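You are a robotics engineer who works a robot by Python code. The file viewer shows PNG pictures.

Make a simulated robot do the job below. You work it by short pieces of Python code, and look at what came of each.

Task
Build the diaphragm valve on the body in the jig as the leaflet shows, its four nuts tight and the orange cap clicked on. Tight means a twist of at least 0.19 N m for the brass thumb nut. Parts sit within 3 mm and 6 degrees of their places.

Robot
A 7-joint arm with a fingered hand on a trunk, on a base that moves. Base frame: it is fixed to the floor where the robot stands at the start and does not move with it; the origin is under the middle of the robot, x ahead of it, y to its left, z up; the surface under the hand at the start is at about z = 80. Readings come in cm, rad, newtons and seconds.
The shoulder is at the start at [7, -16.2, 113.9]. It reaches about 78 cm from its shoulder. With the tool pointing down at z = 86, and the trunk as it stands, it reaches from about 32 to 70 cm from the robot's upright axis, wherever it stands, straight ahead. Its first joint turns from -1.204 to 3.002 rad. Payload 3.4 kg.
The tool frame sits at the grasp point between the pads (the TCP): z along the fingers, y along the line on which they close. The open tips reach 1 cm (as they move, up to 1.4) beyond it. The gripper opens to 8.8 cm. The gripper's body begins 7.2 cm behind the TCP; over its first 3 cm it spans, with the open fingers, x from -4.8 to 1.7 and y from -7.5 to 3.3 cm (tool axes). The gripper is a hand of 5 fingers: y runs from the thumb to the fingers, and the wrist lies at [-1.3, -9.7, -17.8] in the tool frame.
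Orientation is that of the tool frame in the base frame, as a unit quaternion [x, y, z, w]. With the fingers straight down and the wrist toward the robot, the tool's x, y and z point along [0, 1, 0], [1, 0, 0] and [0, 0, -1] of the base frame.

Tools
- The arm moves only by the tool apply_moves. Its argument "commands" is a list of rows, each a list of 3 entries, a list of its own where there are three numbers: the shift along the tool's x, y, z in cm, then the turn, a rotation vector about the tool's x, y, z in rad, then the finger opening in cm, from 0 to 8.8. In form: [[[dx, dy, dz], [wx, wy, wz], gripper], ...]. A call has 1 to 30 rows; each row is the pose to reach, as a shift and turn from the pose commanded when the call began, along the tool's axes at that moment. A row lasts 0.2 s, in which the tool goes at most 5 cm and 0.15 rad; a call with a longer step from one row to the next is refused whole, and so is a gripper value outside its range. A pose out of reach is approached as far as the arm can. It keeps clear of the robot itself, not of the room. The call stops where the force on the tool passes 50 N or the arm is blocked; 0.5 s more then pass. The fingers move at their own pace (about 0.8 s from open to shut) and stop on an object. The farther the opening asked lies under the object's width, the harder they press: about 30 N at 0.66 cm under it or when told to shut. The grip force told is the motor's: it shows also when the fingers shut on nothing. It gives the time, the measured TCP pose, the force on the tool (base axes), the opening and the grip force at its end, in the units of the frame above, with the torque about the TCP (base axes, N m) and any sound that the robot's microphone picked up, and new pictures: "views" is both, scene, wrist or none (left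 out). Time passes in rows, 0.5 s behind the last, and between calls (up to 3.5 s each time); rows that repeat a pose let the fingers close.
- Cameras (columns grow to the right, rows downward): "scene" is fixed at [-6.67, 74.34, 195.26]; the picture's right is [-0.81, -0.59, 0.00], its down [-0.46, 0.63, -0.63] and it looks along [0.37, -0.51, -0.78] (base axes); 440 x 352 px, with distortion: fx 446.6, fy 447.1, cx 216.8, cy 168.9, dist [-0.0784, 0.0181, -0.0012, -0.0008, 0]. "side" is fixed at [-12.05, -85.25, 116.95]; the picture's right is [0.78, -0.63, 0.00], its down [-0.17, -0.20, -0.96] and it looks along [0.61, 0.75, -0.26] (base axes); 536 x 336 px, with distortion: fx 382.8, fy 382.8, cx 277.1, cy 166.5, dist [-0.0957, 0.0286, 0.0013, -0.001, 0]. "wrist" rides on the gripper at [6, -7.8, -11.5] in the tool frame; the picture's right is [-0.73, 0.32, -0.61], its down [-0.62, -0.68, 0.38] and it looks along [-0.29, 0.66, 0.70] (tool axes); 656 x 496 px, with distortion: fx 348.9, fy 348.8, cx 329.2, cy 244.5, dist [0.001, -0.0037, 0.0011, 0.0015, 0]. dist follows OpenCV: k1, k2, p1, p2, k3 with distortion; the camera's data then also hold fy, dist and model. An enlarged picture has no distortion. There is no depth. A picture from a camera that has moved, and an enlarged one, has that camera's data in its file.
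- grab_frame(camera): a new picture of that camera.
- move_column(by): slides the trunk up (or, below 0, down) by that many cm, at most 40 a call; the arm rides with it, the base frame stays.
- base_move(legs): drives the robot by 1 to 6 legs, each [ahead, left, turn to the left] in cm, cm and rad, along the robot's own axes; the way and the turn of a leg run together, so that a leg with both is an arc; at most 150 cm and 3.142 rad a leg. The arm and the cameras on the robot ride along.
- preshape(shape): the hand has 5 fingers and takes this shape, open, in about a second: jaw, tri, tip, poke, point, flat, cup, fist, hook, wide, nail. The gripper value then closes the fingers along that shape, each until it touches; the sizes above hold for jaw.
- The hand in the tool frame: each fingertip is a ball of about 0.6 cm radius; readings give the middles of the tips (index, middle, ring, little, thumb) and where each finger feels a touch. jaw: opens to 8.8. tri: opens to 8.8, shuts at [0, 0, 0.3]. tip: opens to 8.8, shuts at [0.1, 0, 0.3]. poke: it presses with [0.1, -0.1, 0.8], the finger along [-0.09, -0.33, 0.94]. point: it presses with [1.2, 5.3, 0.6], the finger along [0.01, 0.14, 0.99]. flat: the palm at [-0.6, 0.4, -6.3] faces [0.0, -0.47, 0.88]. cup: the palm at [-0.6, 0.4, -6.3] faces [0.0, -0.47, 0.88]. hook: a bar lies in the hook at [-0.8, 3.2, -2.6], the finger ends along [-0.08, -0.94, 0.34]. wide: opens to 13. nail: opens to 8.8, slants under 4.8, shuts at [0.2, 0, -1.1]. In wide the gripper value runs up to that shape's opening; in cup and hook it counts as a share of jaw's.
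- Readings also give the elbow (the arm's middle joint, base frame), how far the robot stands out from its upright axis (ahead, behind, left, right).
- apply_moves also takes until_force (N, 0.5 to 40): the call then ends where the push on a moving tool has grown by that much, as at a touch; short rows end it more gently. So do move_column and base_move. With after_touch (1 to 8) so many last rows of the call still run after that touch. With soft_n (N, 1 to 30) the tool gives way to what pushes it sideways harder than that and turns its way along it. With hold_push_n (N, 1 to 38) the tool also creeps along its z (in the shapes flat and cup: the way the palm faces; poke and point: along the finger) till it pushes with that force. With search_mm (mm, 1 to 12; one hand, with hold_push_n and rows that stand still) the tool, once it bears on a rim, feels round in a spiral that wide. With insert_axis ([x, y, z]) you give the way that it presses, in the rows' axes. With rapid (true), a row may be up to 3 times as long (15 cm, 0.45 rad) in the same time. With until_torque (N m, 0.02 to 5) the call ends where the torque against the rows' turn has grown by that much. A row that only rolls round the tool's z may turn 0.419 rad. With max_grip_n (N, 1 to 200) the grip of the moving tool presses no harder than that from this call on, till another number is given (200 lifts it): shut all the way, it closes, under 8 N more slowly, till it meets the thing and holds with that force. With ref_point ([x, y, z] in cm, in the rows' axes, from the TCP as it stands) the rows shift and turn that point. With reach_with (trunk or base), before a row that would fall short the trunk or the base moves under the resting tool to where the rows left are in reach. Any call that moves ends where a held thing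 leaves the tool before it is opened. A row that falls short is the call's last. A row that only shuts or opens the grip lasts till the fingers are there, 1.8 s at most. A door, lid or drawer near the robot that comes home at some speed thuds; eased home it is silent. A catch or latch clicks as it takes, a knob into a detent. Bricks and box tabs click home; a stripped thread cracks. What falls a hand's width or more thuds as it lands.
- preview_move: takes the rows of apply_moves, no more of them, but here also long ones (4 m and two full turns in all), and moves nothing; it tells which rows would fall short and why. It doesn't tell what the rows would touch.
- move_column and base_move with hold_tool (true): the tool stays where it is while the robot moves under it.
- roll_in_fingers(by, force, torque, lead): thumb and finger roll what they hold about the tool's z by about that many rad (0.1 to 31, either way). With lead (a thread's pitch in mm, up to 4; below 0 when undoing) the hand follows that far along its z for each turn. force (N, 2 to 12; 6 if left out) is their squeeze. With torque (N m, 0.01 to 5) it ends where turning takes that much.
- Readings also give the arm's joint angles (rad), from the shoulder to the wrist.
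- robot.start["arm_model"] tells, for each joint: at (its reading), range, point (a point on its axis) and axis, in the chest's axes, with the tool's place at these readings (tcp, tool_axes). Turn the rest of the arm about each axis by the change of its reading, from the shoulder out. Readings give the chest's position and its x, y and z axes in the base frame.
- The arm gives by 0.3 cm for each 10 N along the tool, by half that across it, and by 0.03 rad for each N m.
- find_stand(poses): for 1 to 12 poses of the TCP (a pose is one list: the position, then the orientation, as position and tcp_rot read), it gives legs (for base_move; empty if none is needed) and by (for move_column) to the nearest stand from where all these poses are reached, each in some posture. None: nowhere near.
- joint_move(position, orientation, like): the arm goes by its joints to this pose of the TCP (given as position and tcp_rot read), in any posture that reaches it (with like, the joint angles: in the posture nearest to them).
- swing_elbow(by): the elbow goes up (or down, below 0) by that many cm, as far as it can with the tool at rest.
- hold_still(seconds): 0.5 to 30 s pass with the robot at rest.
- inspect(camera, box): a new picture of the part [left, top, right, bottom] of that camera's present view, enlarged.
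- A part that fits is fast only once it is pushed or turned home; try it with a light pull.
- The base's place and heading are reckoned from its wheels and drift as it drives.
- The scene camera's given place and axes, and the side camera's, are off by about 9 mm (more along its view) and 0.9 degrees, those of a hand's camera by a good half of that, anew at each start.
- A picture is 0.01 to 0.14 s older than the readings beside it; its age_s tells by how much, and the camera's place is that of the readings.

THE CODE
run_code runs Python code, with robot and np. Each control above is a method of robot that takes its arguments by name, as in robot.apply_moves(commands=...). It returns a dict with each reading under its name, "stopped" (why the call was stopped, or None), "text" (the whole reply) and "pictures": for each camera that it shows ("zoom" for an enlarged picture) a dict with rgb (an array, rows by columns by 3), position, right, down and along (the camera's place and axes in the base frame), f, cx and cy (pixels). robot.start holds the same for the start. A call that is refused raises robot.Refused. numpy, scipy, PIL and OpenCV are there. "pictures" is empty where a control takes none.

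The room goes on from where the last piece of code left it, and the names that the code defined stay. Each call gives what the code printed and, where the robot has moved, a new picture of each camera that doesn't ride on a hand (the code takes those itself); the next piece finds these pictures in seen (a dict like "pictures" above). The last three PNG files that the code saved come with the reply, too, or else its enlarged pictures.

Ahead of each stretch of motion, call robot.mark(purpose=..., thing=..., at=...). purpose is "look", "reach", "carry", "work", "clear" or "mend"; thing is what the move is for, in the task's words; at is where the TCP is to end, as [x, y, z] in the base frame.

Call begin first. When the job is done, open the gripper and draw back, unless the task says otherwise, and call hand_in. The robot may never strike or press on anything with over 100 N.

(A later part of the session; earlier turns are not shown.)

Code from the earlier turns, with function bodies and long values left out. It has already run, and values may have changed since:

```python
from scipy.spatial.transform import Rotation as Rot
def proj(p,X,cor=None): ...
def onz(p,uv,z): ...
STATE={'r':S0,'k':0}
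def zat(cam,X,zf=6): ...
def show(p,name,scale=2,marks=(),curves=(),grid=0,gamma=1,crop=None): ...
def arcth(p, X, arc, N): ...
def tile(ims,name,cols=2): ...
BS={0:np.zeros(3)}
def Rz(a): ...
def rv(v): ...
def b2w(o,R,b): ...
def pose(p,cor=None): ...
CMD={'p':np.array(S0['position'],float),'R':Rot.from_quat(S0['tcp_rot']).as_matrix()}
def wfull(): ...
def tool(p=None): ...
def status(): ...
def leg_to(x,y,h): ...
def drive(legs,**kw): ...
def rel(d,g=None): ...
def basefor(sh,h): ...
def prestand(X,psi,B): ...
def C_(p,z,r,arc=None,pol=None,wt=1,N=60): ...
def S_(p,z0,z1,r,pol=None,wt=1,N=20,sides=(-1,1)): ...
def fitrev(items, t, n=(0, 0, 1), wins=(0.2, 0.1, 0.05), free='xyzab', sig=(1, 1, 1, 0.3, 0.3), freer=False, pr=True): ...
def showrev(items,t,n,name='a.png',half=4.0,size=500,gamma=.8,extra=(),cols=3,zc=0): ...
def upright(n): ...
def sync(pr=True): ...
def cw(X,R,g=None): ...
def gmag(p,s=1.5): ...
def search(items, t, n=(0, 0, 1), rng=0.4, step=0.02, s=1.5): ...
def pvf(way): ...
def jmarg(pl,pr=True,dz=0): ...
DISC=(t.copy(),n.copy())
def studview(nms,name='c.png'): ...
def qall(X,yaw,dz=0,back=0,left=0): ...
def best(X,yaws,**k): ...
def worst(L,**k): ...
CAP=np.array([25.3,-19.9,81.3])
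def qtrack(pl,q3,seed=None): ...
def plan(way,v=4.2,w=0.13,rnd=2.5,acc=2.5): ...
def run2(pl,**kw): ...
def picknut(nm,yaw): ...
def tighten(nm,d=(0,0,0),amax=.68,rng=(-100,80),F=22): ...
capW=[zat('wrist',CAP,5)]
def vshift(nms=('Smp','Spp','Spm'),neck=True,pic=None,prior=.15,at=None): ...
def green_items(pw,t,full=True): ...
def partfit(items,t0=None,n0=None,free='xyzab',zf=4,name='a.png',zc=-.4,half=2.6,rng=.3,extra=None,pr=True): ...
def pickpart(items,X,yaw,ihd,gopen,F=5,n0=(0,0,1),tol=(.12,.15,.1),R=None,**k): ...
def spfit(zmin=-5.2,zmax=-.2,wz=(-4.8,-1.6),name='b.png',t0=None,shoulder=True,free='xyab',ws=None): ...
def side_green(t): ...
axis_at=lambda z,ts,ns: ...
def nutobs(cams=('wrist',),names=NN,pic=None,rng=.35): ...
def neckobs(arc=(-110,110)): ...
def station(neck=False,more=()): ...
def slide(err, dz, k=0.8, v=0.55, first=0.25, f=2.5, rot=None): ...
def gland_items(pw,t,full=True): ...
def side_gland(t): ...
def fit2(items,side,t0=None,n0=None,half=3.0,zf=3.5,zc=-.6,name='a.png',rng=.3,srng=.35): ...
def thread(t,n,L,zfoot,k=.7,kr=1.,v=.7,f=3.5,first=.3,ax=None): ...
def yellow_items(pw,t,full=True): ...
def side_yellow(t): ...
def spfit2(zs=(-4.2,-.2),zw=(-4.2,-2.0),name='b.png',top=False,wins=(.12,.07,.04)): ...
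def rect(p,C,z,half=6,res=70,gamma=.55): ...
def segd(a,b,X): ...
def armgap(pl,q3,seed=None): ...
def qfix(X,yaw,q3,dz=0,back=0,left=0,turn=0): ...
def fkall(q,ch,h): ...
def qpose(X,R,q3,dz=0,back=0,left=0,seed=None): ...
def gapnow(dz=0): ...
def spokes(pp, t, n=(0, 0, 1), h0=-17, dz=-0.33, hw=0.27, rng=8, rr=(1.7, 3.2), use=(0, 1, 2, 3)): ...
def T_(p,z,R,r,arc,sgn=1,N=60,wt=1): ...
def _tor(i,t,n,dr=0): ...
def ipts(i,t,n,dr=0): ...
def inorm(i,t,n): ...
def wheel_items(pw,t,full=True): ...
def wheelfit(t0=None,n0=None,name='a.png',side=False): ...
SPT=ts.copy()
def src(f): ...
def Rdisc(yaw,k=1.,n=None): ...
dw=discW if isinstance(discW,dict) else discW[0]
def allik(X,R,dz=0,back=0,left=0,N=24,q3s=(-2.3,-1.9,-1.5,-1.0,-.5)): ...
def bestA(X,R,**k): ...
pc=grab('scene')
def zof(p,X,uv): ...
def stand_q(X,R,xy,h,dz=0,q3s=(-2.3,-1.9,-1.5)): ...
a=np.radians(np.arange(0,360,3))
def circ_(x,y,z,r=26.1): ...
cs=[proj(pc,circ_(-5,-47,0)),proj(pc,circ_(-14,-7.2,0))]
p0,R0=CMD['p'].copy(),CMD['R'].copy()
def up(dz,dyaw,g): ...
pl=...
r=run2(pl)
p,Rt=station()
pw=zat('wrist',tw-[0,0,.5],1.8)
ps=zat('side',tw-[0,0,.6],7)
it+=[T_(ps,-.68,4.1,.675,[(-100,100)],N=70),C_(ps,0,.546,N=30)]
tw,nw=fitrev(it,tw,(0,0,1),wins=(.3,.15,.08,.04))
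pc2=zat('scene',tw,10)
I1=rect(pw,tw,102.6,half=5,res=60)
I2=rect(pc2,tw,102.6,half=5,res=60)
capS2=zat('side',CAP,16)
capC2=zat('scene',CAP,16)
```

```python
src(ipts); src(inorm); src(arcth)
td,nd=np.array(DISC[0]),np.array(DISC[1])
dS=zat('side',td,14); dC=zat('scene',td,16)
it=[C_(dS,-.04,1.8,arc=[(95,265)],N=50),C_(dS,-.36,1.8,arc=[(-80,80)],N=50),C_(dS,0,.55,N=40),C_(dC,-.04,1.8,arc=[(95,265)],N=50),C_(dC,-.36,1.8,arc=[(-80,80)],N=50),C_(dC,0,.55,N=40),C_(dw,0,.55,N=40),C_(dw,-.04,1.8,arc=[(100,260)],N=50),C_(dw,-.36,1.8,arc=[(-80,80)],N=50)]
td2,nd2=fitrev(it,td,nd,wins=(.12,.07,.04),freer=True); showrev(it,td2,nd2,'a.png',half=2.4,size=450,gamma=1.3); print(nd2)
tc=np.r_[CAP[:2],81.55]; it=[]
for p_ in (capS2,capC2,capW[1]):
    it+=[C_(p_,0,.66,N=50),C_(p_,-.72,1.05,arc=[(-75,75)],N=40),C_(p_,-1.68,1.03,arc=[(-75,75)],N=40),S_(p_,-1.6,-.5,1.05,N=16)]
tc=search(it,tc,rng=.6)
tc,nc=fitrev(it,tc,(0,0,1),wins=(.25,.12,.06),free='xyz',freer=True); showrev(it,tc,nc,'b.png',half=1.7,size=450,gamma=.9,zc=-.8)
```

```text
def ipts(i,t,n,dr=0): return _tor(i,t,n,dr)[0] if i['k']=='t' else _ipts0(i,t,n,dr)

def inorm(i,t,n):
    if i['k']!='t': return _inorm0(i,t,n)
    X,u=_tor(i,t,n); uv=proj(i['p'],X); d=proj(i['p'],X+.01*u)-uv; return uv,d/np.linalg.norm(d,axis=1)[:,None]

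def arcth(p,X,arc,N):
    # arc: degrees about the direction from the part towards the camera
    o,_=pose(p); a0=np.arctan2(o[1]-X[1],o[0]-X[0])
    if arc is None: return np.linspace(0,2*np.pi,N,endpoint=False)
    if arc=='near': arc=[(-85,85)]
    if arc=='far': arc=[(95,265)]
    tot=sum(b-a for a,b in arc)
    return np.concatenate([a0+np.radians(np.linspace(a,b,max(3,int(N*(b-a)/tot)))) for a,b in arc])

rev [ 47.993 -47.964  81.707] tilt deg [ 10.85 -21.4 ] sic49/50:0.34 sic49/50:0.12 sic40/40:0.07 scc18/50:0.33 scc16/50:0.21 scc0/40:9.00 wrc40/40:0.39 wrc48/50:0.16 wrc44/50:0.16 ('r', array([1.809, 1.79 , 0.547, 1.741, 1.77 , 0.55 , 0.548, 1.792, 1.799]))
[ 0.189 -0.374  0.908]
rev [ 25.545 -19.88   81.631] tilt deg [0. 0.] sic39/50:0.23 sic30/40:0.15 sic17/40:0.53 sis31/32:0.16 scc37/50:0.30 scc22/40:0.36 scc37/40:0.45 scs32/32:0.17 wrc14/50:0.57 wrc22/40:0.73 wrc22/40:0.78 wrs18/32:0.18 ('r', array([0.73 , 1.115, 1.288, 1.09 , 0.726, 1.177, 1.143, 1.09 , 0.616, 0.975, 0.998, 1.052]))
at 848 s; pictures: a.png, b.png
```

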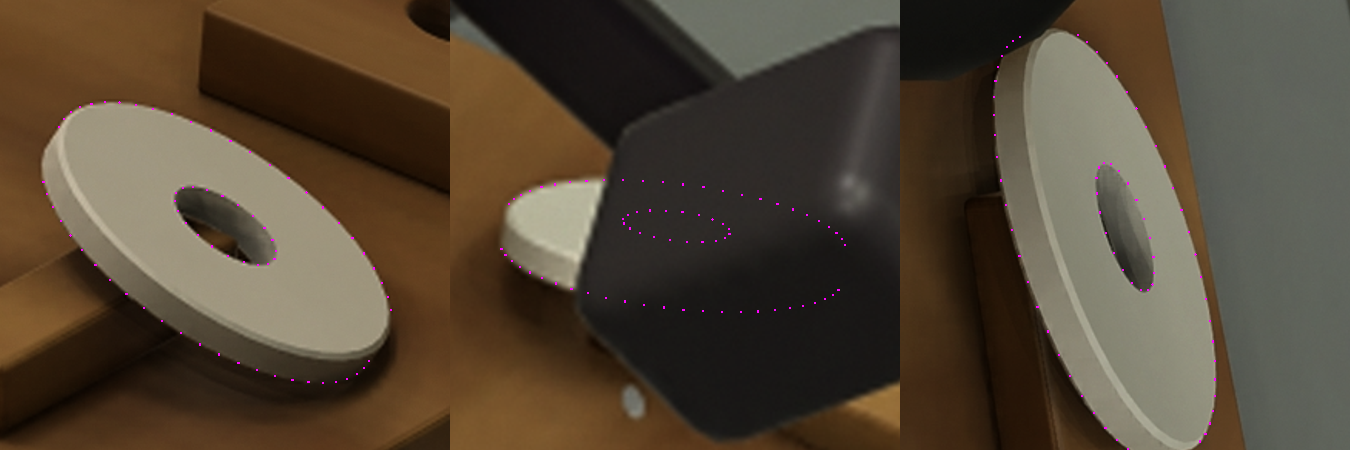

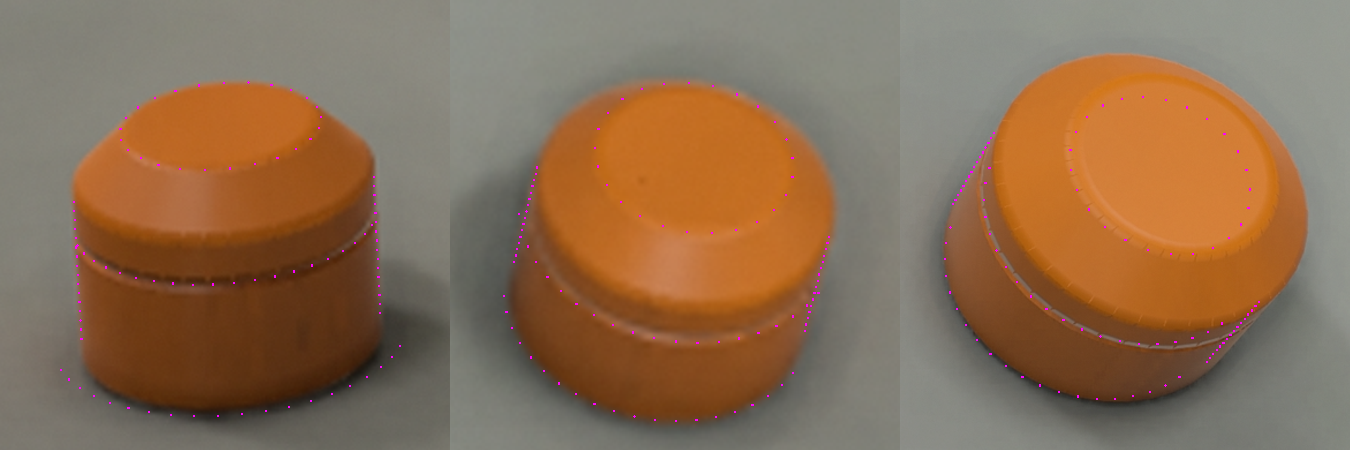

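```python
DISC=(td2.copy(),nd2.copy()); STAND7=tuple(STATE['r']['robot x, y, heading']); print(STAND7)
def disc_items(pw,t,full=True):
    it=[C_(pw,0,.547,N=60,wt=1.3),C_(pw,-.04,1.795,arc=[(100,260)],N=60)]
    if full: it+=[C_(pw,-.36,1.795,arc=[(-75,75)],N=60)]
    return it
def side_disc(t):
    ps=zat('side',t-[0,0,.2],12); return [C_(ps,-.04,1.8,arc=[(95,265)],N=50),C_(ps,-.36,1.795,arc=[(-80,80)],N=50),C_(ps,0,.547,N=30)]
leg=leg_to(-6.5,-49.,STAND7[2]); print(leg)
robot.mark(purpose='reach',thing='white disc',at=[47.6,-47.8,81.9])
r=drive([leg]); print(r['text'][:200])
```

```text
(-14.05, -7.21, 0.099)
[3.3825762553636274, -42.33160495276136, 0.0]
t 851.1 stop None pos [46.92, -47.94, 108.51] dcmd [-0.1   0.13 -0.15] drot(mrad) [0.4 3.1 6.1] F [-0.2, 1.4, -0.1] M [-0.03, -0.01, -0.02] g 4.59 0.1
  q [1.834, 0.672, -1.555, 1.836, -1.777, 1.199, -2.368] tips [[0.66, 2.89, 0.35], [-0.69, 2.89, 0.36], [-2.04, -0.56, -4.68], [-2.98, -0.73, -5.19], [0.06, -2.94, 0.3]] 
[-6.21, -48.39, 0.097] [-6.19, -48.58, 115.61] [29.04, -78.14, 122.51]
time: 851.1
position: [46.92, -47.94, 108.51]
tcp_rot: [0.481, 0.877, 0.004, 0.007]
wrist_force: [-0.2, 1.4, -0.1]
moment: [-0.03, -0.01, -0.02]
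grip_width: 4.59
grasp_force: 0.1
shape: tri
fingertips
at 851 s; pictures: scene, side
```

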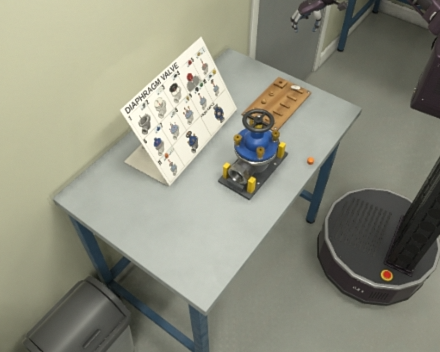

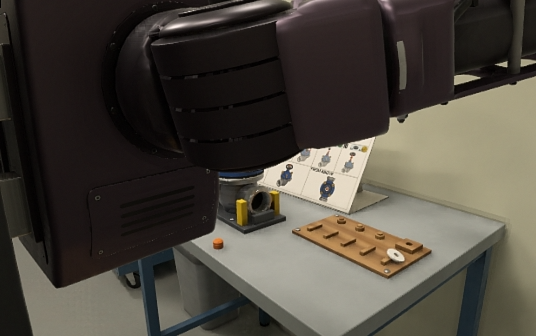

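```python
td,nd=DISC
dS=zat('side',td,14); dC=zat('scene',td,16)
it=[C_(dS,-.04,1.8,arc=[(95,265)],N=50),C_(dS,-.36,1.795,arc=[(-80,80)],N=50),C_(dS,0,.547,N=40),C_(dC,-.04,1.795,arc=[(95,265)],N=50),C_(dC,-.36,1.795,arc=[(-80,80)],N=50),C_(dC,0,.547,N=40)]+disc_items(dw,td)
td3,nd3=fitrev(it,td,nd,wins=(.12,.07,.04)); showrev(it,td3,nd3,'a.png',half=2.4,size=450,gamma=1.3); print(nd3)
DISC=(td3,nd3); td,nd=DISC
IHD=(np.array([.15,-.05,.24]),np.array([0,0,-1.]))
Rg=Rdisc(33,1.); Xg=td-Rg@IHD[0]; print(Xg)
for nm,b in (('index',(.68,2.4,.43)),('middle',(-.7,2.4,.43)),('thumb',(.05,-2.45,.43)),('index open',(.68,2.8,.43)),('middle open',(-.7,2.8,.43)),('thumb open',(.05,-2.85,.43))):
    print(nm,Xg+Rg@np.array(b))
hv=Xg-Rg[:,2]*3.0
way=[cw(hv-Rg[:,2]*5,Rg),cw(hv,Rg)]
pl=plan(way,v=4.0,w=.09,rnd=4); print(len(pl),pvf(pl)); jmarg(pl)
print(stand_q(Xg,Rg,STATE['r']['robot x, y, heading'][:2],.097))
print('wrist px of disc now',proj(wfull(),td))
```

```text
rev [ 47.991 -47.961  81.708] tilt deg [ 10.86 -21.32] sic50/50:0.45 sic49/50:0.24 sic40/40:0.14 scc43/50:0.47 scc46/50:0.45 scc35/40:0.48 wrc60/60:0.28 wrc58/60:0.14 wrc55/60:0.18 
[ 0.19  -0.372  0.909]
[ 48.154 -48.137  81.866]
index [ 49.754 -46.175  81.863]
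middle [ 50.448 -47.221  81.289]
thumb [ 45.982 -49.253  81.389]
index open [ 50.091 -45.961  81.88 ]
middle open [ 50.785 -47.006  81.307]
thumb open [ 45.645 -49.467  81.371]
8 ok
jm 0.39/6 0.47/6 0.58/6 0.54/7 0.41/7 0.26/7 0.28/7 0.31/7 q [ 1.38  0.76 -1.84  1.58 -1.59  0.38 -2.69]
 0.25(-1.31 0.06 -2.75 e114)  0.37(-1.65 0.31 -2.63 e109)  0.29(-1.78 0.53 -2.71 e105)
wrist px of disc now [156.81  383.724]
at 851 s; pictures: scene, side, a.png
```

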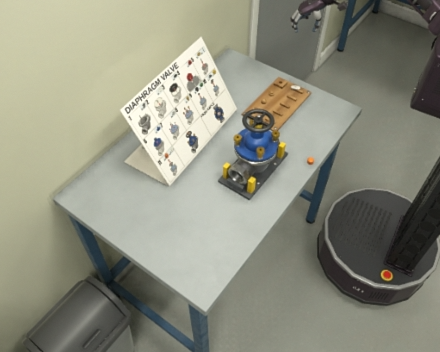

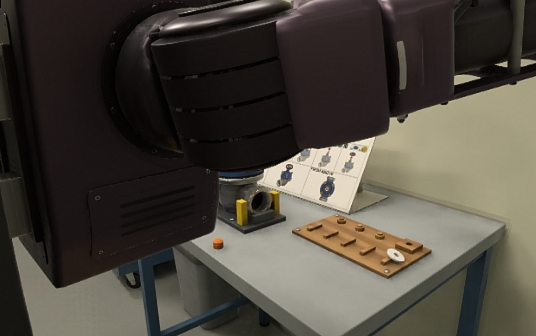

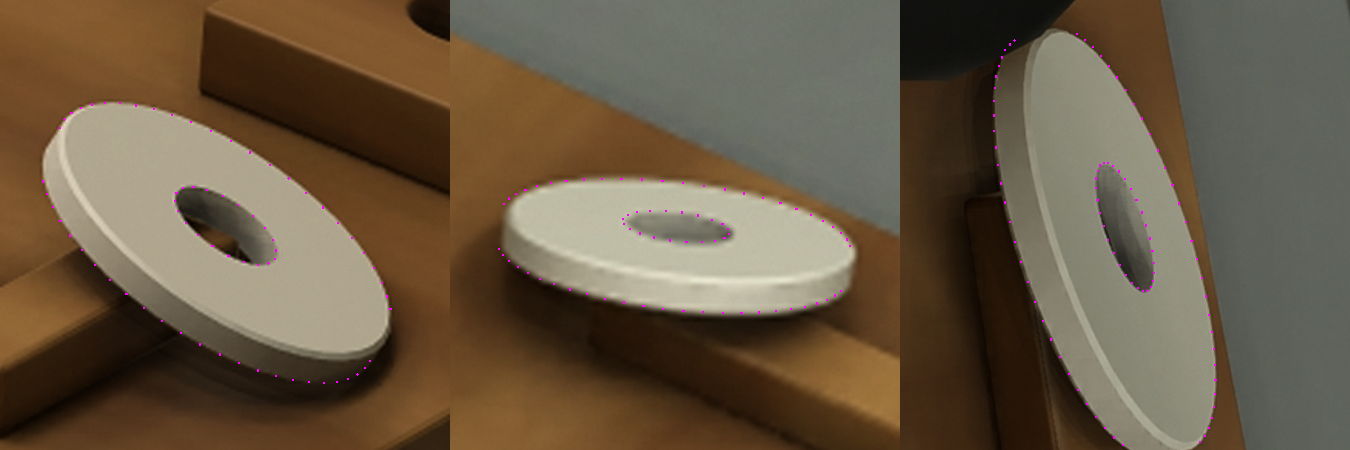

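```python
def tie_to(items,X,n,zf=5,half=2.6,rng=.7,name='a.png',zc=-.2):
    pw=zat('wrist',X,zf); it=items(pw,X,False); t_=search(it,X,n,rng=rng); t_,_=fitrev(it,t_,n,wins=(.15,.08),free='xy',pr=False)
    it=items(pw,t_,True); t_,_=fitrev(it,t_,n,wins=(.08,.04),free='xy'); showrev(it,t_,n,name,half=half,size=600,gamma=1.1,zc=zc); return X-t_
d=tie_to(disc_items,td,nd,zf=6); print('shift',d,BS[8])
assert np.abs(d).max()<.8
BS[8][:2]+=d[:2]
status()
Rg=Rdisc(35,.85); IHD=(np.array([.15,-.05,.25]),Rg.T@nd); Xg=td-Rg@IHD[0]
for nm,b in (('index',(.68,2.4,.43)),('middle',(-.7,2.4,.43)),('thumb',(.05,-2.45,.43)),('middle open',(-.7,2.8,.43)),('thumb open',(.05,-2.85,.43))):
    X_=Xg+Rg@np.array(b); print(nm,X_,'off mid-plane %.2f'%((X_-td)@nd+.2))
print(stand_q(Xg,Rg,STATE['r']['robot x, y, heading'][:2],.097))
hv=Xg-Rg[:,2]*2.6
pl=plan([cw(hv-Rg[:,2]*4,Rg),cw(hv,Rg)],v=3.6,w=.08,rnd=4,acc=3); print(len(pl),pvf(pl)); jmarg(pl)
```

```text
rev [ 48.037 -48.486  81.708] tilt deg [ 10.86 -21.32] wrc60/60:0.09 wrc58/60:0.60 wrc52/60:0.17 
shift [-0.046  0.525  0.   ] [0.28  0.481 0.011]
true [ 47.671 -46.998 108.354] true-cmd [-0.101 -0.012 -0.306] rot [1.6 1.  4.5] true-read [ 0.001 -0.141 -0.156]
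index [ 49.691 -46.115  81.85 ] off mid-plane -0.04
middle [ 50.441 -47.165  81.361] off mid-plane 0.05
thumb [ 46.04  -49.336  81.384] off mid-plane 0.05
middle open [ 50.77  -46.939  81.381] off mid-plane 0.05
thumb open [ 45.711 -49.563  81.365] off mid-plane 0.05
 0.62(-1.74 0.09 -2.38 e115)  0.41(-1.75 0.34 -2.59 e110)  0.29(-1.84 0.56 -2.71 e105)
9 ok
jm 0.37/6 0.43/6 0.52/6 0.60/7 0.53/7 0.42/7 0.32/7 0.35/7 0.39/7 q [ 1.51  0.72 -2.03  1.6  -1.64  0.29 -2.62]
at 851 s; pictures: scene, side, a.png
```

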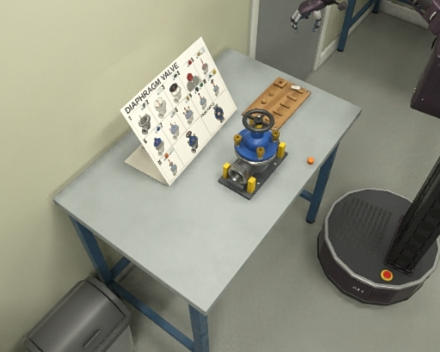

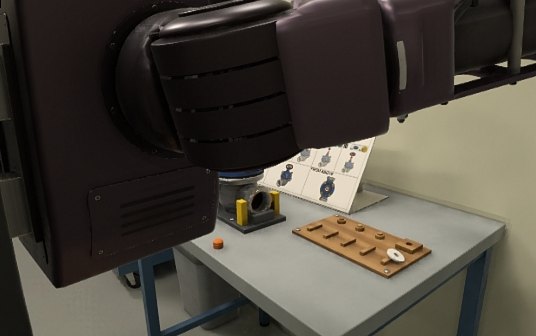

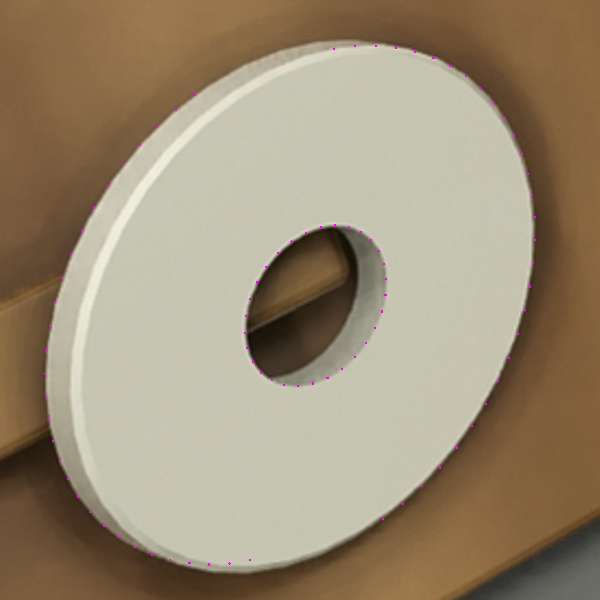

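```python
robot.mark(purpose='reach',thing='white disc',at=[float(v) for v in np.round(cw(Xg,Rg)[0],1)])
r=run2(pl)
sync(); p,Rt=status()
def arcn(p,X,n):
    # offset (deg) of the part-plane direction to the camera from the horizontal one
    o=pose(p)[0]; v=upright(np.array(n))@(o-X); return np.degrees((np.arctan2(v[1],v[0])-np.arctan2(o[1]-X[1],o[0]-X[0])+np.pi)%(2*np.pi)-np.pi)
NDC=[nd]
def disc_items(pw,t,full=True):
    a=arcn(pw,t,NDC[0]); it=[C_(pw,0,.547,N=60,wt=1.3),C_(pw,-.04,1.795,arc=[(100+a,260+a)],N=60)]
    if full: it+=[C_(pw,-.36,1.795,arc=[(-75+a,75+a)],N=60)]
    return it
d=tie_to(disc_items,td,nd,zf=3.5,half=3.2); print('shift',d)
t_,n_,ih=partfit(disc_items,t0=td-d,n0=nd,zf=3.5,half=3.4,zc=-.2,name='b.png')
```

```text
t 853.3 stop None pos [47.81, -50.14, 84.23] dcmd [ 0.007 -0.091 -0.088] drot(mrad) [ 4.6 -0.1  7.5] F [-0.6, -0.1, 0.0] M [0.01, -0.01, 0.01] g 4.59 0.1
  q [1.227, 0.777, -1.616, 1.602, -1.763, 0.522, -2.704] tips [[0.66, 2.89, 0.35], [-0.69, 2.89, 0.36], [-2.04, -0.56, -4.68], [-2.98, -0.73, -5.19], [0.06, -2.94, 0.3]] {"joints allow a turn about the tool's z of": [2.443, 0.0]}
sync [-0.08  -0.075 -0.181] [1.2 1.4 4. ] 0.015 15
true [ 48.443 -48.975  84.122] true-cmd [-0.054  0.057 -0.015] rot [ 3.  -2.   0.9] true-read [-0.141  0.073 -0.108]
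rev [ 47.87  -47.768  81.708] tilt deg [ 10.86 -21.32] wrc59/60:0.11 wrc58/60:0.28 wrc57/60:0.14 
shift [ 0.121 -0.193  0.   ]
rev [ 47.846 -47.79   81.762] tilt deg [ 11.3  -21.91] wrc60/60:0.07 wrc58/60:0.09 wrc58/60:0.07 
in hand [0.38 0.06 2.68] [-0.075 -0.008 -0.997]
at 853 s; pictures: scene, side, a.png, b.png
```

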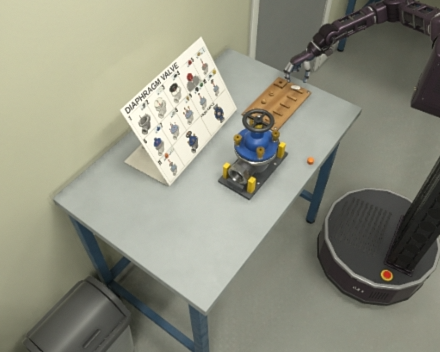

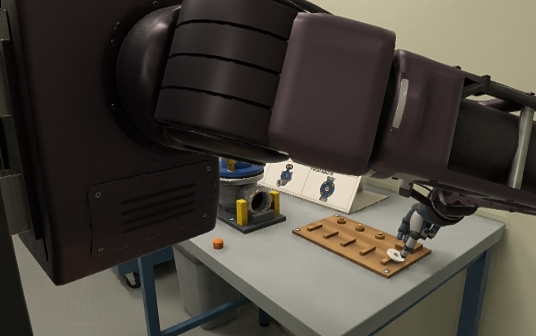

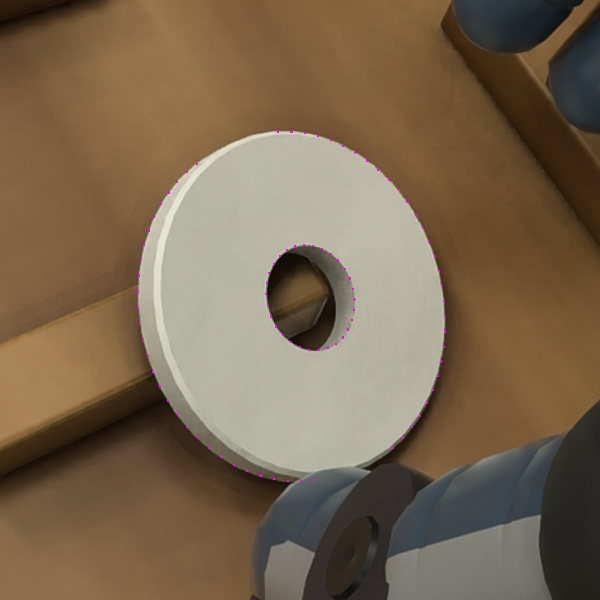

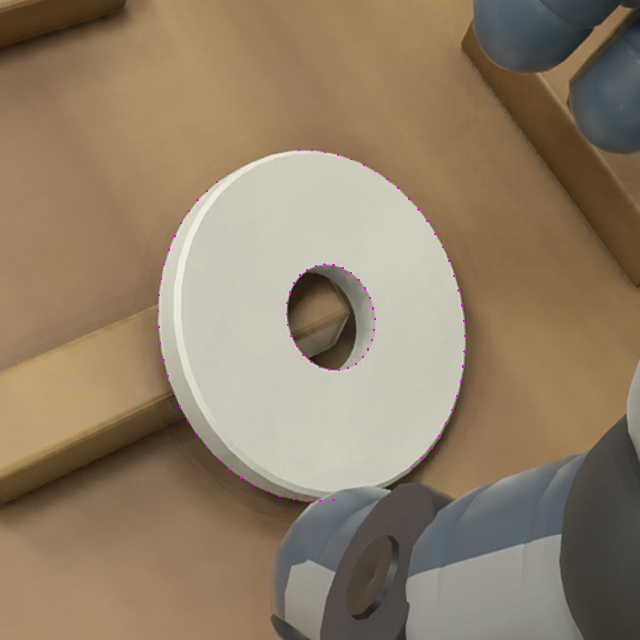

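```python
dd=ih[0]-IHD[0]; print(dd)
pl=[rel([dd[0]*min(1,s*2.2),dd[1]*min(1,s*2.2),(dd[2]-.04)*s]) for s in (.15,.42,.7,.9,1.)]
r=run2(pl,until_force=4); p,Rt=status()
t_,n_,ih=partfit(disc_items,t0=t_,n0=n_,zf=3.0,half=3.8,zc=-.2,name='a.png'); print('d',ih[0]-IHD[0])
pz=zat('side',td,9); pc_=zat('scene',td,12); tile([show(pz,None,1.3,gamma=.8),show(pc_,None,1.25,gamma=.8)],'b.png',2)
```

```text
[0.23 0.11 2.43]
t 854.8 stop None pos [47.35, -48.9, 81.93] dcmd [ 0.046  0.219 -0.064] drot(mrad) [ 3.1 -1.3  1.8] F [-0.6, -0.2, 0.0] M [-0.02, 0.0, -0.01] g 4.59 0.1
  q [1.183, 0.735, -1.625, 1.571, -1.831, 0.487, -2.66] tips [[0.66, 2.89, 0.35], [-0.69, 2.89, 0.36], [-2.04, -0.56, -4.68], [-2.98, -0.73, -5.19], [0.06, -2.94, 0.3]] {'touch': [None, [-1.07, 2.89, 0.99], None, None, None], "joints allow a turn about the tool's z of": [2.443, 0.0]}
true [ 48.151 -47.744  81.979] true-cmd [ 0.084  0.288 -0.015] rot [ 3.4 -2.8  3.4] true-read [0.04  0.069 0.049]
rev [ 47.995 -47.767  81.828] tilt deg [ 11.02 -21.79] wrc59/60:0.05 wrc60/60:0.08 wrc52/60:0.07 
in hand [ 0.015 -0.149  0.159] [-0.07  -0.011 -0.998]
d [-0.135 -0.099 -0.091]
at 855 s; pictures: scene, side, a.png, b.png
```

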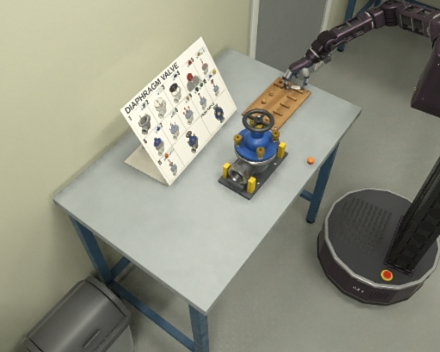

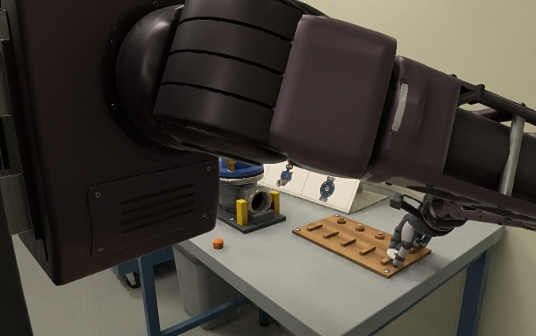

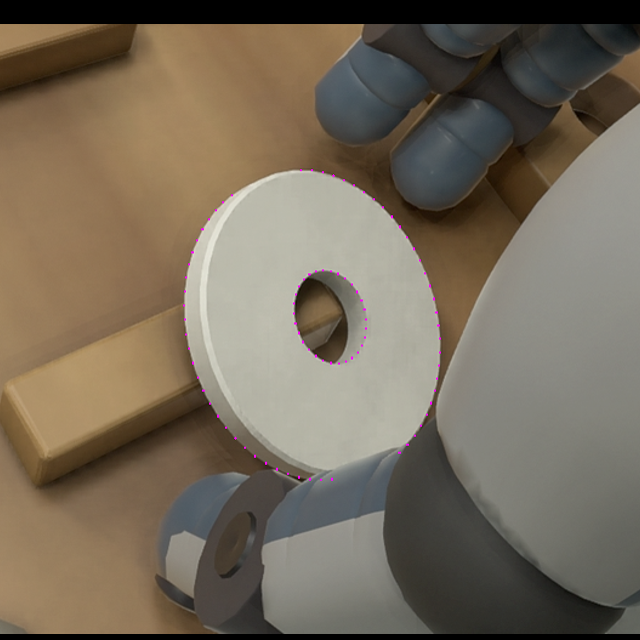

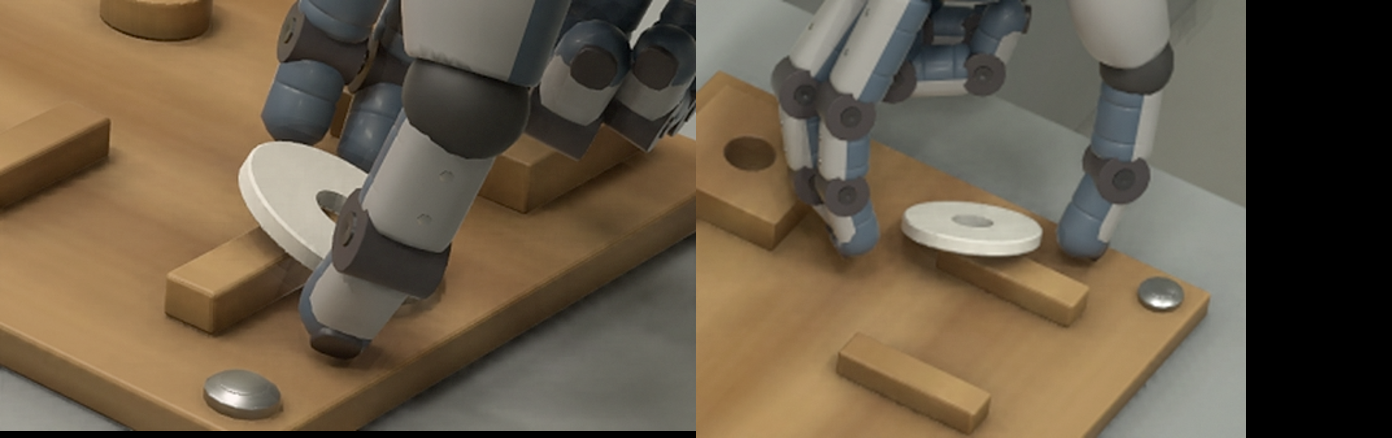

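```python
c=rel([-.08,-.08,-.11],4.2); c0=(c[0],c[1],0.)
r=run2([c,c,c0,c0],max_grip_n=5); p,Rt=status()
t_,n_,ih=partfit(disc_items,t0=t_,n0=n_,zf=3.0,half=3.8,zc=-.2,name='a.png'); print('d',ih[0]-IHD[0])
pz=zat('side',td,9); pc_=zat('scene',td,12); tile([show(pz,None,1.3,gamma=.8),show(pc_,None,1.25,gamma=.8)],'b.png',2)
```

```text
t 856.4 stop None pos [47.35, -49.14, 82.18] dcmd [0.051 0.12  0.116] drot(mrad) [ 3.9 -4.   1.3] F [0.0, -0.4, 0.3] M [0.01, 0.01, -0.02] g 2.97 5.7
  q [1.187, 0.742, -1.623, 1.576, -1.826, 0.489, -2.663] tips [[0.73, 1.99, 0.32], [-0.69, 2.06, 0.31], [-2.13, -0.6, -4.95], [-2.97, -0.67, -5.59], [-0.06, -1.65, 0.16]] {'mean force': [0.21, -0.27, 0.82], 'touch': [None, [-0.47, 1.98, 0.81], None, None, [-0.03, -1.17, -0.05]], "joints allow a turn about the tool's z of": [2.443, 0.0]}
true [ 48.064 -47.924  81.968] true-cmd [ 0.001  0.25  -0.096] rot [ 2.6 -1.8  2.2] true-read [-0.049  0.129 -0.212]
rev [ 47.764 -47.762  81.812] tilt deg [ 10.43 -21.52] wrc13/60:0.10 wrc25/60:0.37 wrc7/60:0.35 
in hand [ 0.231 -0.162  0.247] [-0.059 -0.017 -0.998]
d [ 0.081 -0.112 -0.003]
at 856 s; pictures: scene, side, a.png, b.png
```

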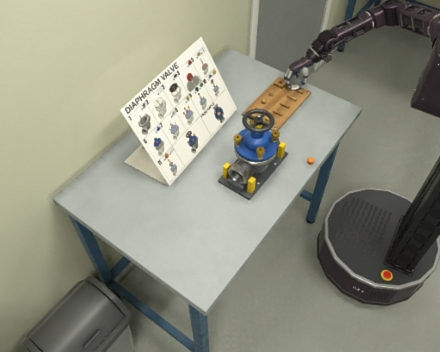

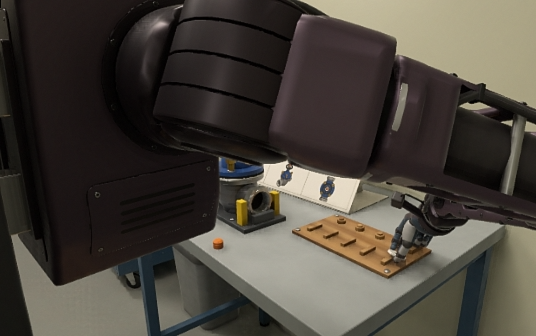

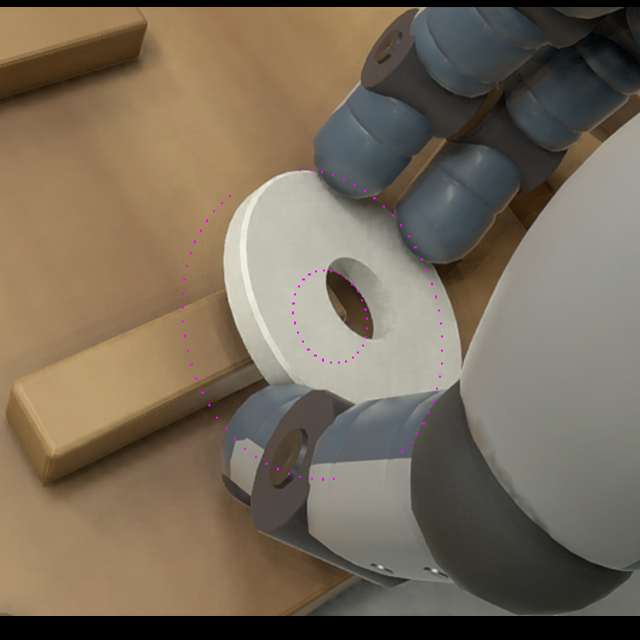

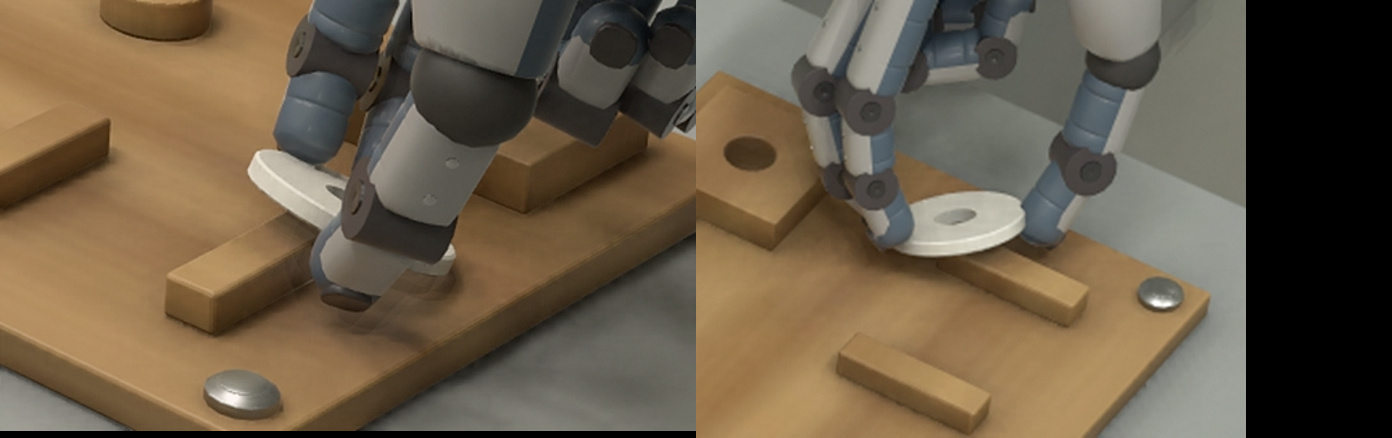

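```python
def dfit(t0,n0,cams=('wrist','side','scene'),name='a.png',glob=True,half=2.8,N=2500,dt=.45,dn=.25):
    P={'wrist':lambda:zat('wrist',t0,3.2),'side':lambda:zat('side',t0,12),'scene':lambda:zat('scene',t0,14)}; ps=[P[c]() for c in cams]
    def mk(t,n):
        it=[]
        for p_ in ps:
            a=arcn(p_,t,n); it+=[C_(p_,0,.547,N=30,wt=1.3),C_(p_,-.04,1.795,arc=[(100+a,260+a)],N=40),C_(p_,-.36,1.795,arc=[(-75+a,75+a)],N=40)]
        return it
    t,n=np.array(t0,float),np.array(n0,float)/np.linalg.norm(n0)
    if glob:
        G={id(p_):gmag(p_,3) for p_ in ps}; rg=np.random.default_rng(1)
        def sc(it,t,n):
            v=0
            for i in it:
                uv,nr=inorm(i,t,n); gx,gy=G[id(i['p'])]; H,W=gx.shape[:2]; ix=np.clip(np.round(uv[:,0]).astype(int),0,W-1); iy=np.clip(np.round(uv[:,1]).astype(int),0,H-1)
                v+=np.sqrt(np.linalg.norm(gx[iy,ix]*nr[:,0,None]+gy[iy,ix]*nr[:,1,None],axis=-1)).mean()
            return v
        mu=np.r_[t,n[:2]]; sg=np.array([dt,dt,dt*.6,dn,dn])*.6
        for g_ in range(6):
            it=mk(mu[:3],np.r_[mu[3:],np.sqrt(1-mu[3:]@mu[3:])]); X=mu+sg*rg.standard_normal((N//6,5)); X[:,3:]=np.clip(X[:,3:],-.68,.68)
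            s=np.array([sc(it,x[:3],np.r_[x[3:],np.sqrt(1-x[3:]@x[3:])]) for x in X]); E=X[np.argsort(-s)[:14]]; mu=E.mean(0); sg=E.std(0)+.01
        t,n=mu[:3],np.r_[mu[3:],np.sqrt(1-mu[3:]@mu[3:])]
    it=mk(t,n); t,n=fitrev(it,t,n,wins=(.15,.08,.04)); showrev(it,t,n,name,half=half,size=480,gamma=1.0,zc=-.2)
    p,Rt=tool(); print('n',n,'tilt %.1f to %.0f'%(np.degrees(np.arccos(n[2])),np.degrees(np.arctan2(n[1],n[0]))),'in hand',Rt.T@(t-p),Rt.T@n); return t,n
BS[8][:2]+=[0,-.19]
p,Rt=status()
t2,n2=dfit(td+[.35,.1,-.05],[.45,-.2,.87])
```

```text
true [ 48.064 -48.114  81.968] true-cmd [ 0.001  0.25  -0.096] rot [ 2.6 -1.8  2.2] true-read [-0.049  0.129 -0.212]
rev [ 48.294 -47.877  81.725] tilt deg [ 21.92 -10.56] wrc29/30:0.13 wrc26/40:0.41 wrc21/40:0.26 sic3/30:0.74 sic14/40:0.50 sic9/40:0.40 scc16/30:0.32 scc12/40:0.75 scc31/40:0.35 
n [ 0.383 -0.184  0.905] tilt 25.1 to -26 in hand [-0.034  0.31   0.265] [-0.026  0.256 -0.966]
at 856 s; pictures: a.png
```

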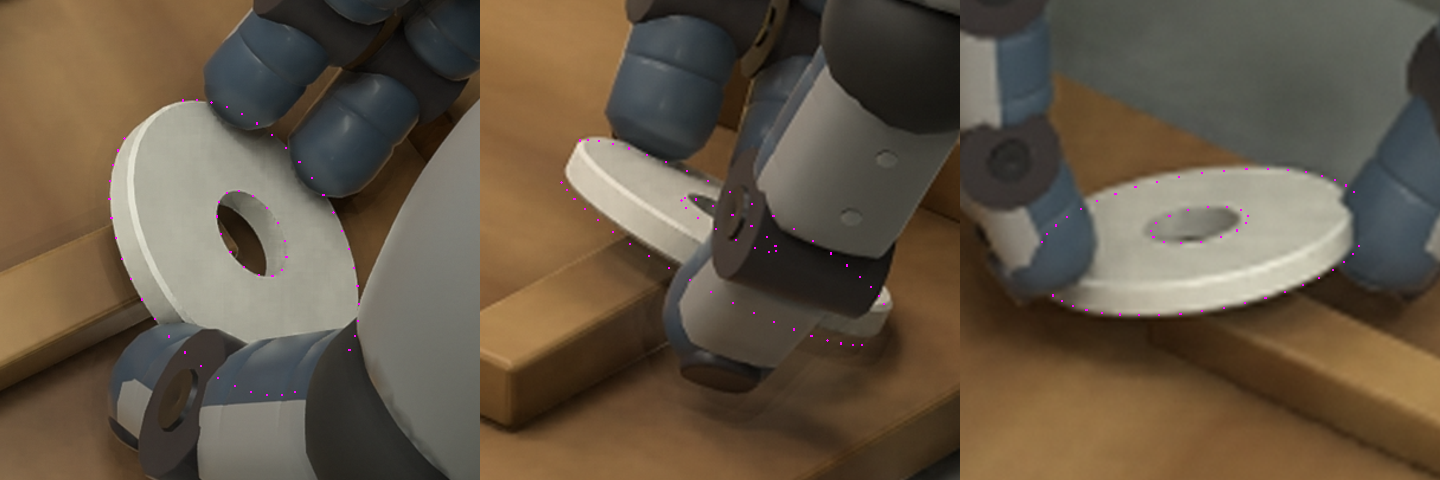

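```python
def boxc(x0,x1,y0,y1,z0,z1,N=14):
    s=np.linspace(0,1,N)[:,None]; V=[np.array([x,y,z]) for x in (x0,x1) for y in (y0,y1) for z in (z0,z1)]
    return np.vstack([V[i]+(V[j]-V[i])*s for i in range(8) for j in range(i+1,8) if bin(i^j).count('1')==1])
B=boxc(44.45,48.15,-47.8,-47.0,80.63,81.43); c=np.array([46.8,-47.4,81.2])
ims=[]
for cam,zf in (('wrist',3),('side',12),('scene',14)):
    p_=zat(cam,c,zf); ims.append(show(p_,None,700/p_['rgb'].shape[1],curves=[proj(p_,B)],gamma=.8))
ims.append(show(dw,None,700/656,curves=[proj(dw,B)],gamma=.8))
tile(ims,'a.png',2)
```

```text
at 856 s; pictures: a.png
```

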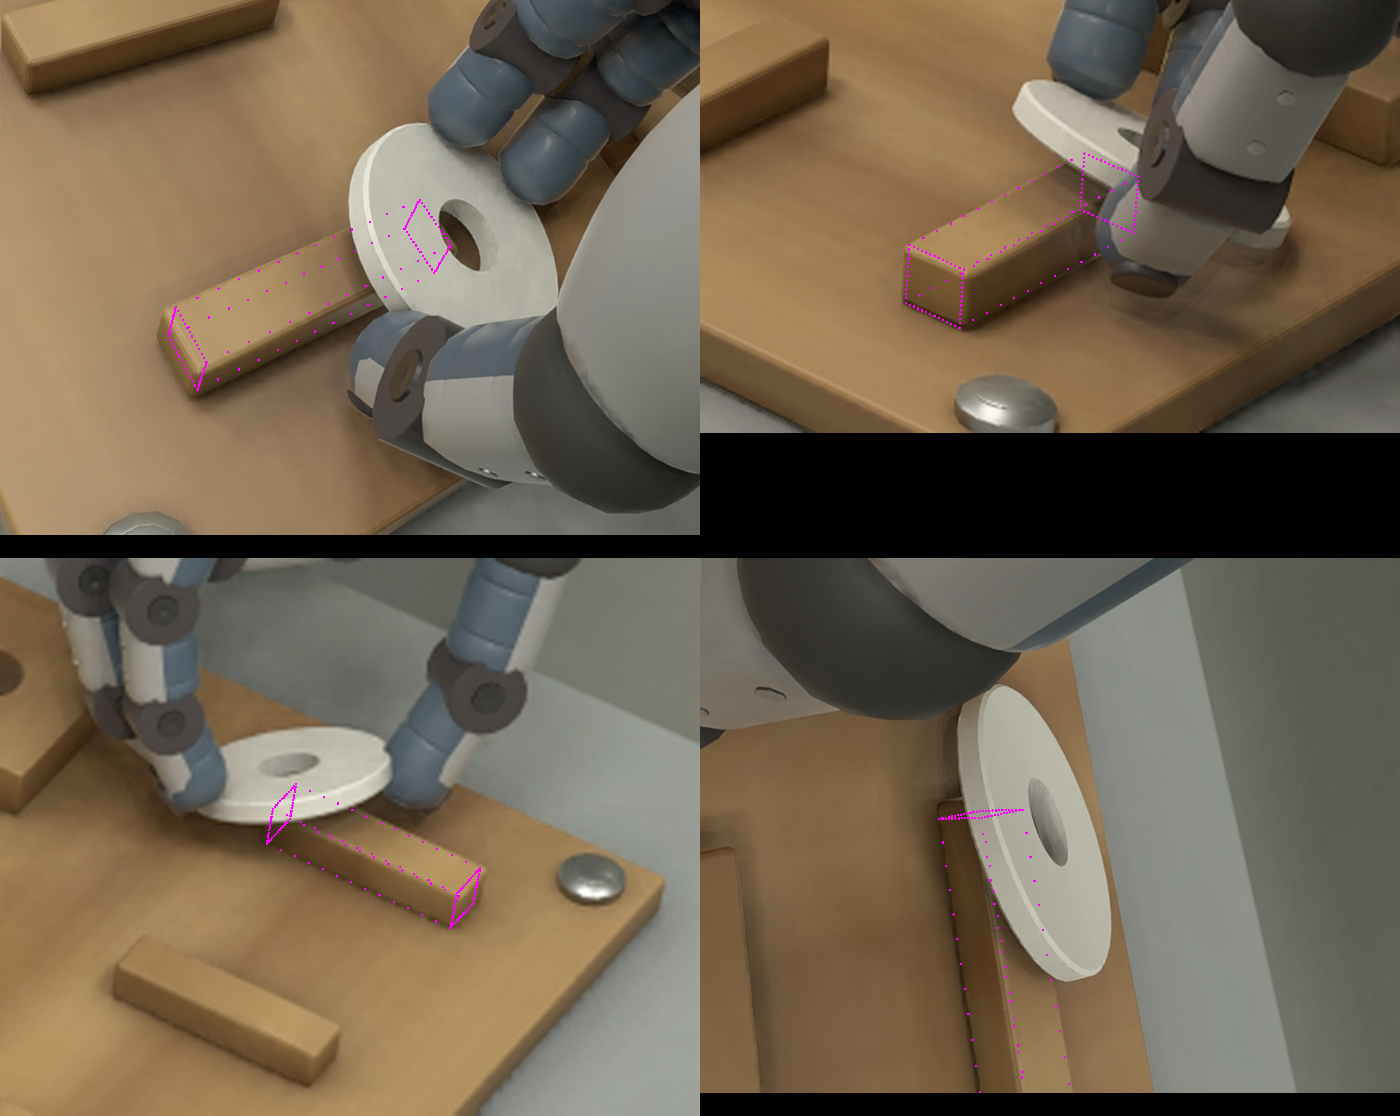

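```python
sync(); p,Rt=tool(); cp_,cR=b2w(CMD['p'],CMD['R'],STATE['b'])
t2=np.array([48.3,-47.9,81.76]); w=Rot.from_matrix(upright(n2)).as_rotvec(); tgt=np.array([47.35,-47.4,82.25])
pl=[]
for sz,sr,sx in ((.25,0,0),(.65,.08,.02),(1,.28,.12),(1.1,.55,.35),(1.1,.8,.65),(1.05,.95,.9),(1,1,1)):
    Q=rv(w*sr); c=t2+(tgt-t2)*[sx,sx,sz]; pl.append(cw(c+Q@(cp_-t2),Q@cR,0.))
print(pvf(pl)); jmarg(pl)
robot.mark(purpose='mend',thing='white disc',at=[float(v) for v in np.round(pl[-1][0],1)])
r=run2(pl,max_grip_n=4); p,Rt=status()
t3,n3=dfit(tgt,[0,0,1],dt=.5,dn=.25)
```

```text
sync [-0.029  0.049 -0.042] [ 2.3 -0.9  0.4] 0.012 18
ok
jm 0.36/7 0.44/7 0.62/7 0.40/5 0.24/5 0.17/5 0.17/5 q [ 0.73  0.7  -1.1   1.87 -2.7   0.83 -2.52]
t 858.3 stop None pos [46.49, -48.74, 82.86] dcmd [ 0.26  -0.086  0.398] drot(mrad) [-1.  -2.4 -4.8] F [2.8, -0.8, 1.2] M [0.03, -0.07, 0.01] g 0.69 4.0
  q [1.0, 0.759, -1.47, 1.871, -2.777, 0.744, -2.199] tips [[0.7, 1.28, 0.35], [-0.68, 1.32, 0.37], [-2.13, -0.6, -4.95], [-3.19, -0.72, -5.5], [-0.13, -0.63, 0.18]] {'touch': [[0.69, 1.02, 0.52], [-0.53, 1.13, 0.83], None, None, [0.04, -0.68, 0.23]], "joints allow a turn about the tool's z of": [0.175, -0.524]}
true [ 47.217 -47.876  82.613] true-cmd [ 0.228 -0.106  0.151] rot [-1.5 -1.1 -4.6] true-read [-0.032 -0.024 -0.247]
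rev [ 47.822 -47.565  82.555] tilt deg [34.53 25.31] wrc2/30:0.59 wrc11/40:0.44 wrc5/40:0.55 sic1/30:0.81 sic17/40:0.12 sic17/40:0.45 scc15/30:0.29 scc17/40:0.35 scc22/40:0.37 
n [0.603 0.442 0.664] tilt 48.4 to 36 in hand [-0.121  0.63   0.23 ] [-0.036  0.892 -0.45 ]
at 858 s; pictures: scene, side, a.png
```

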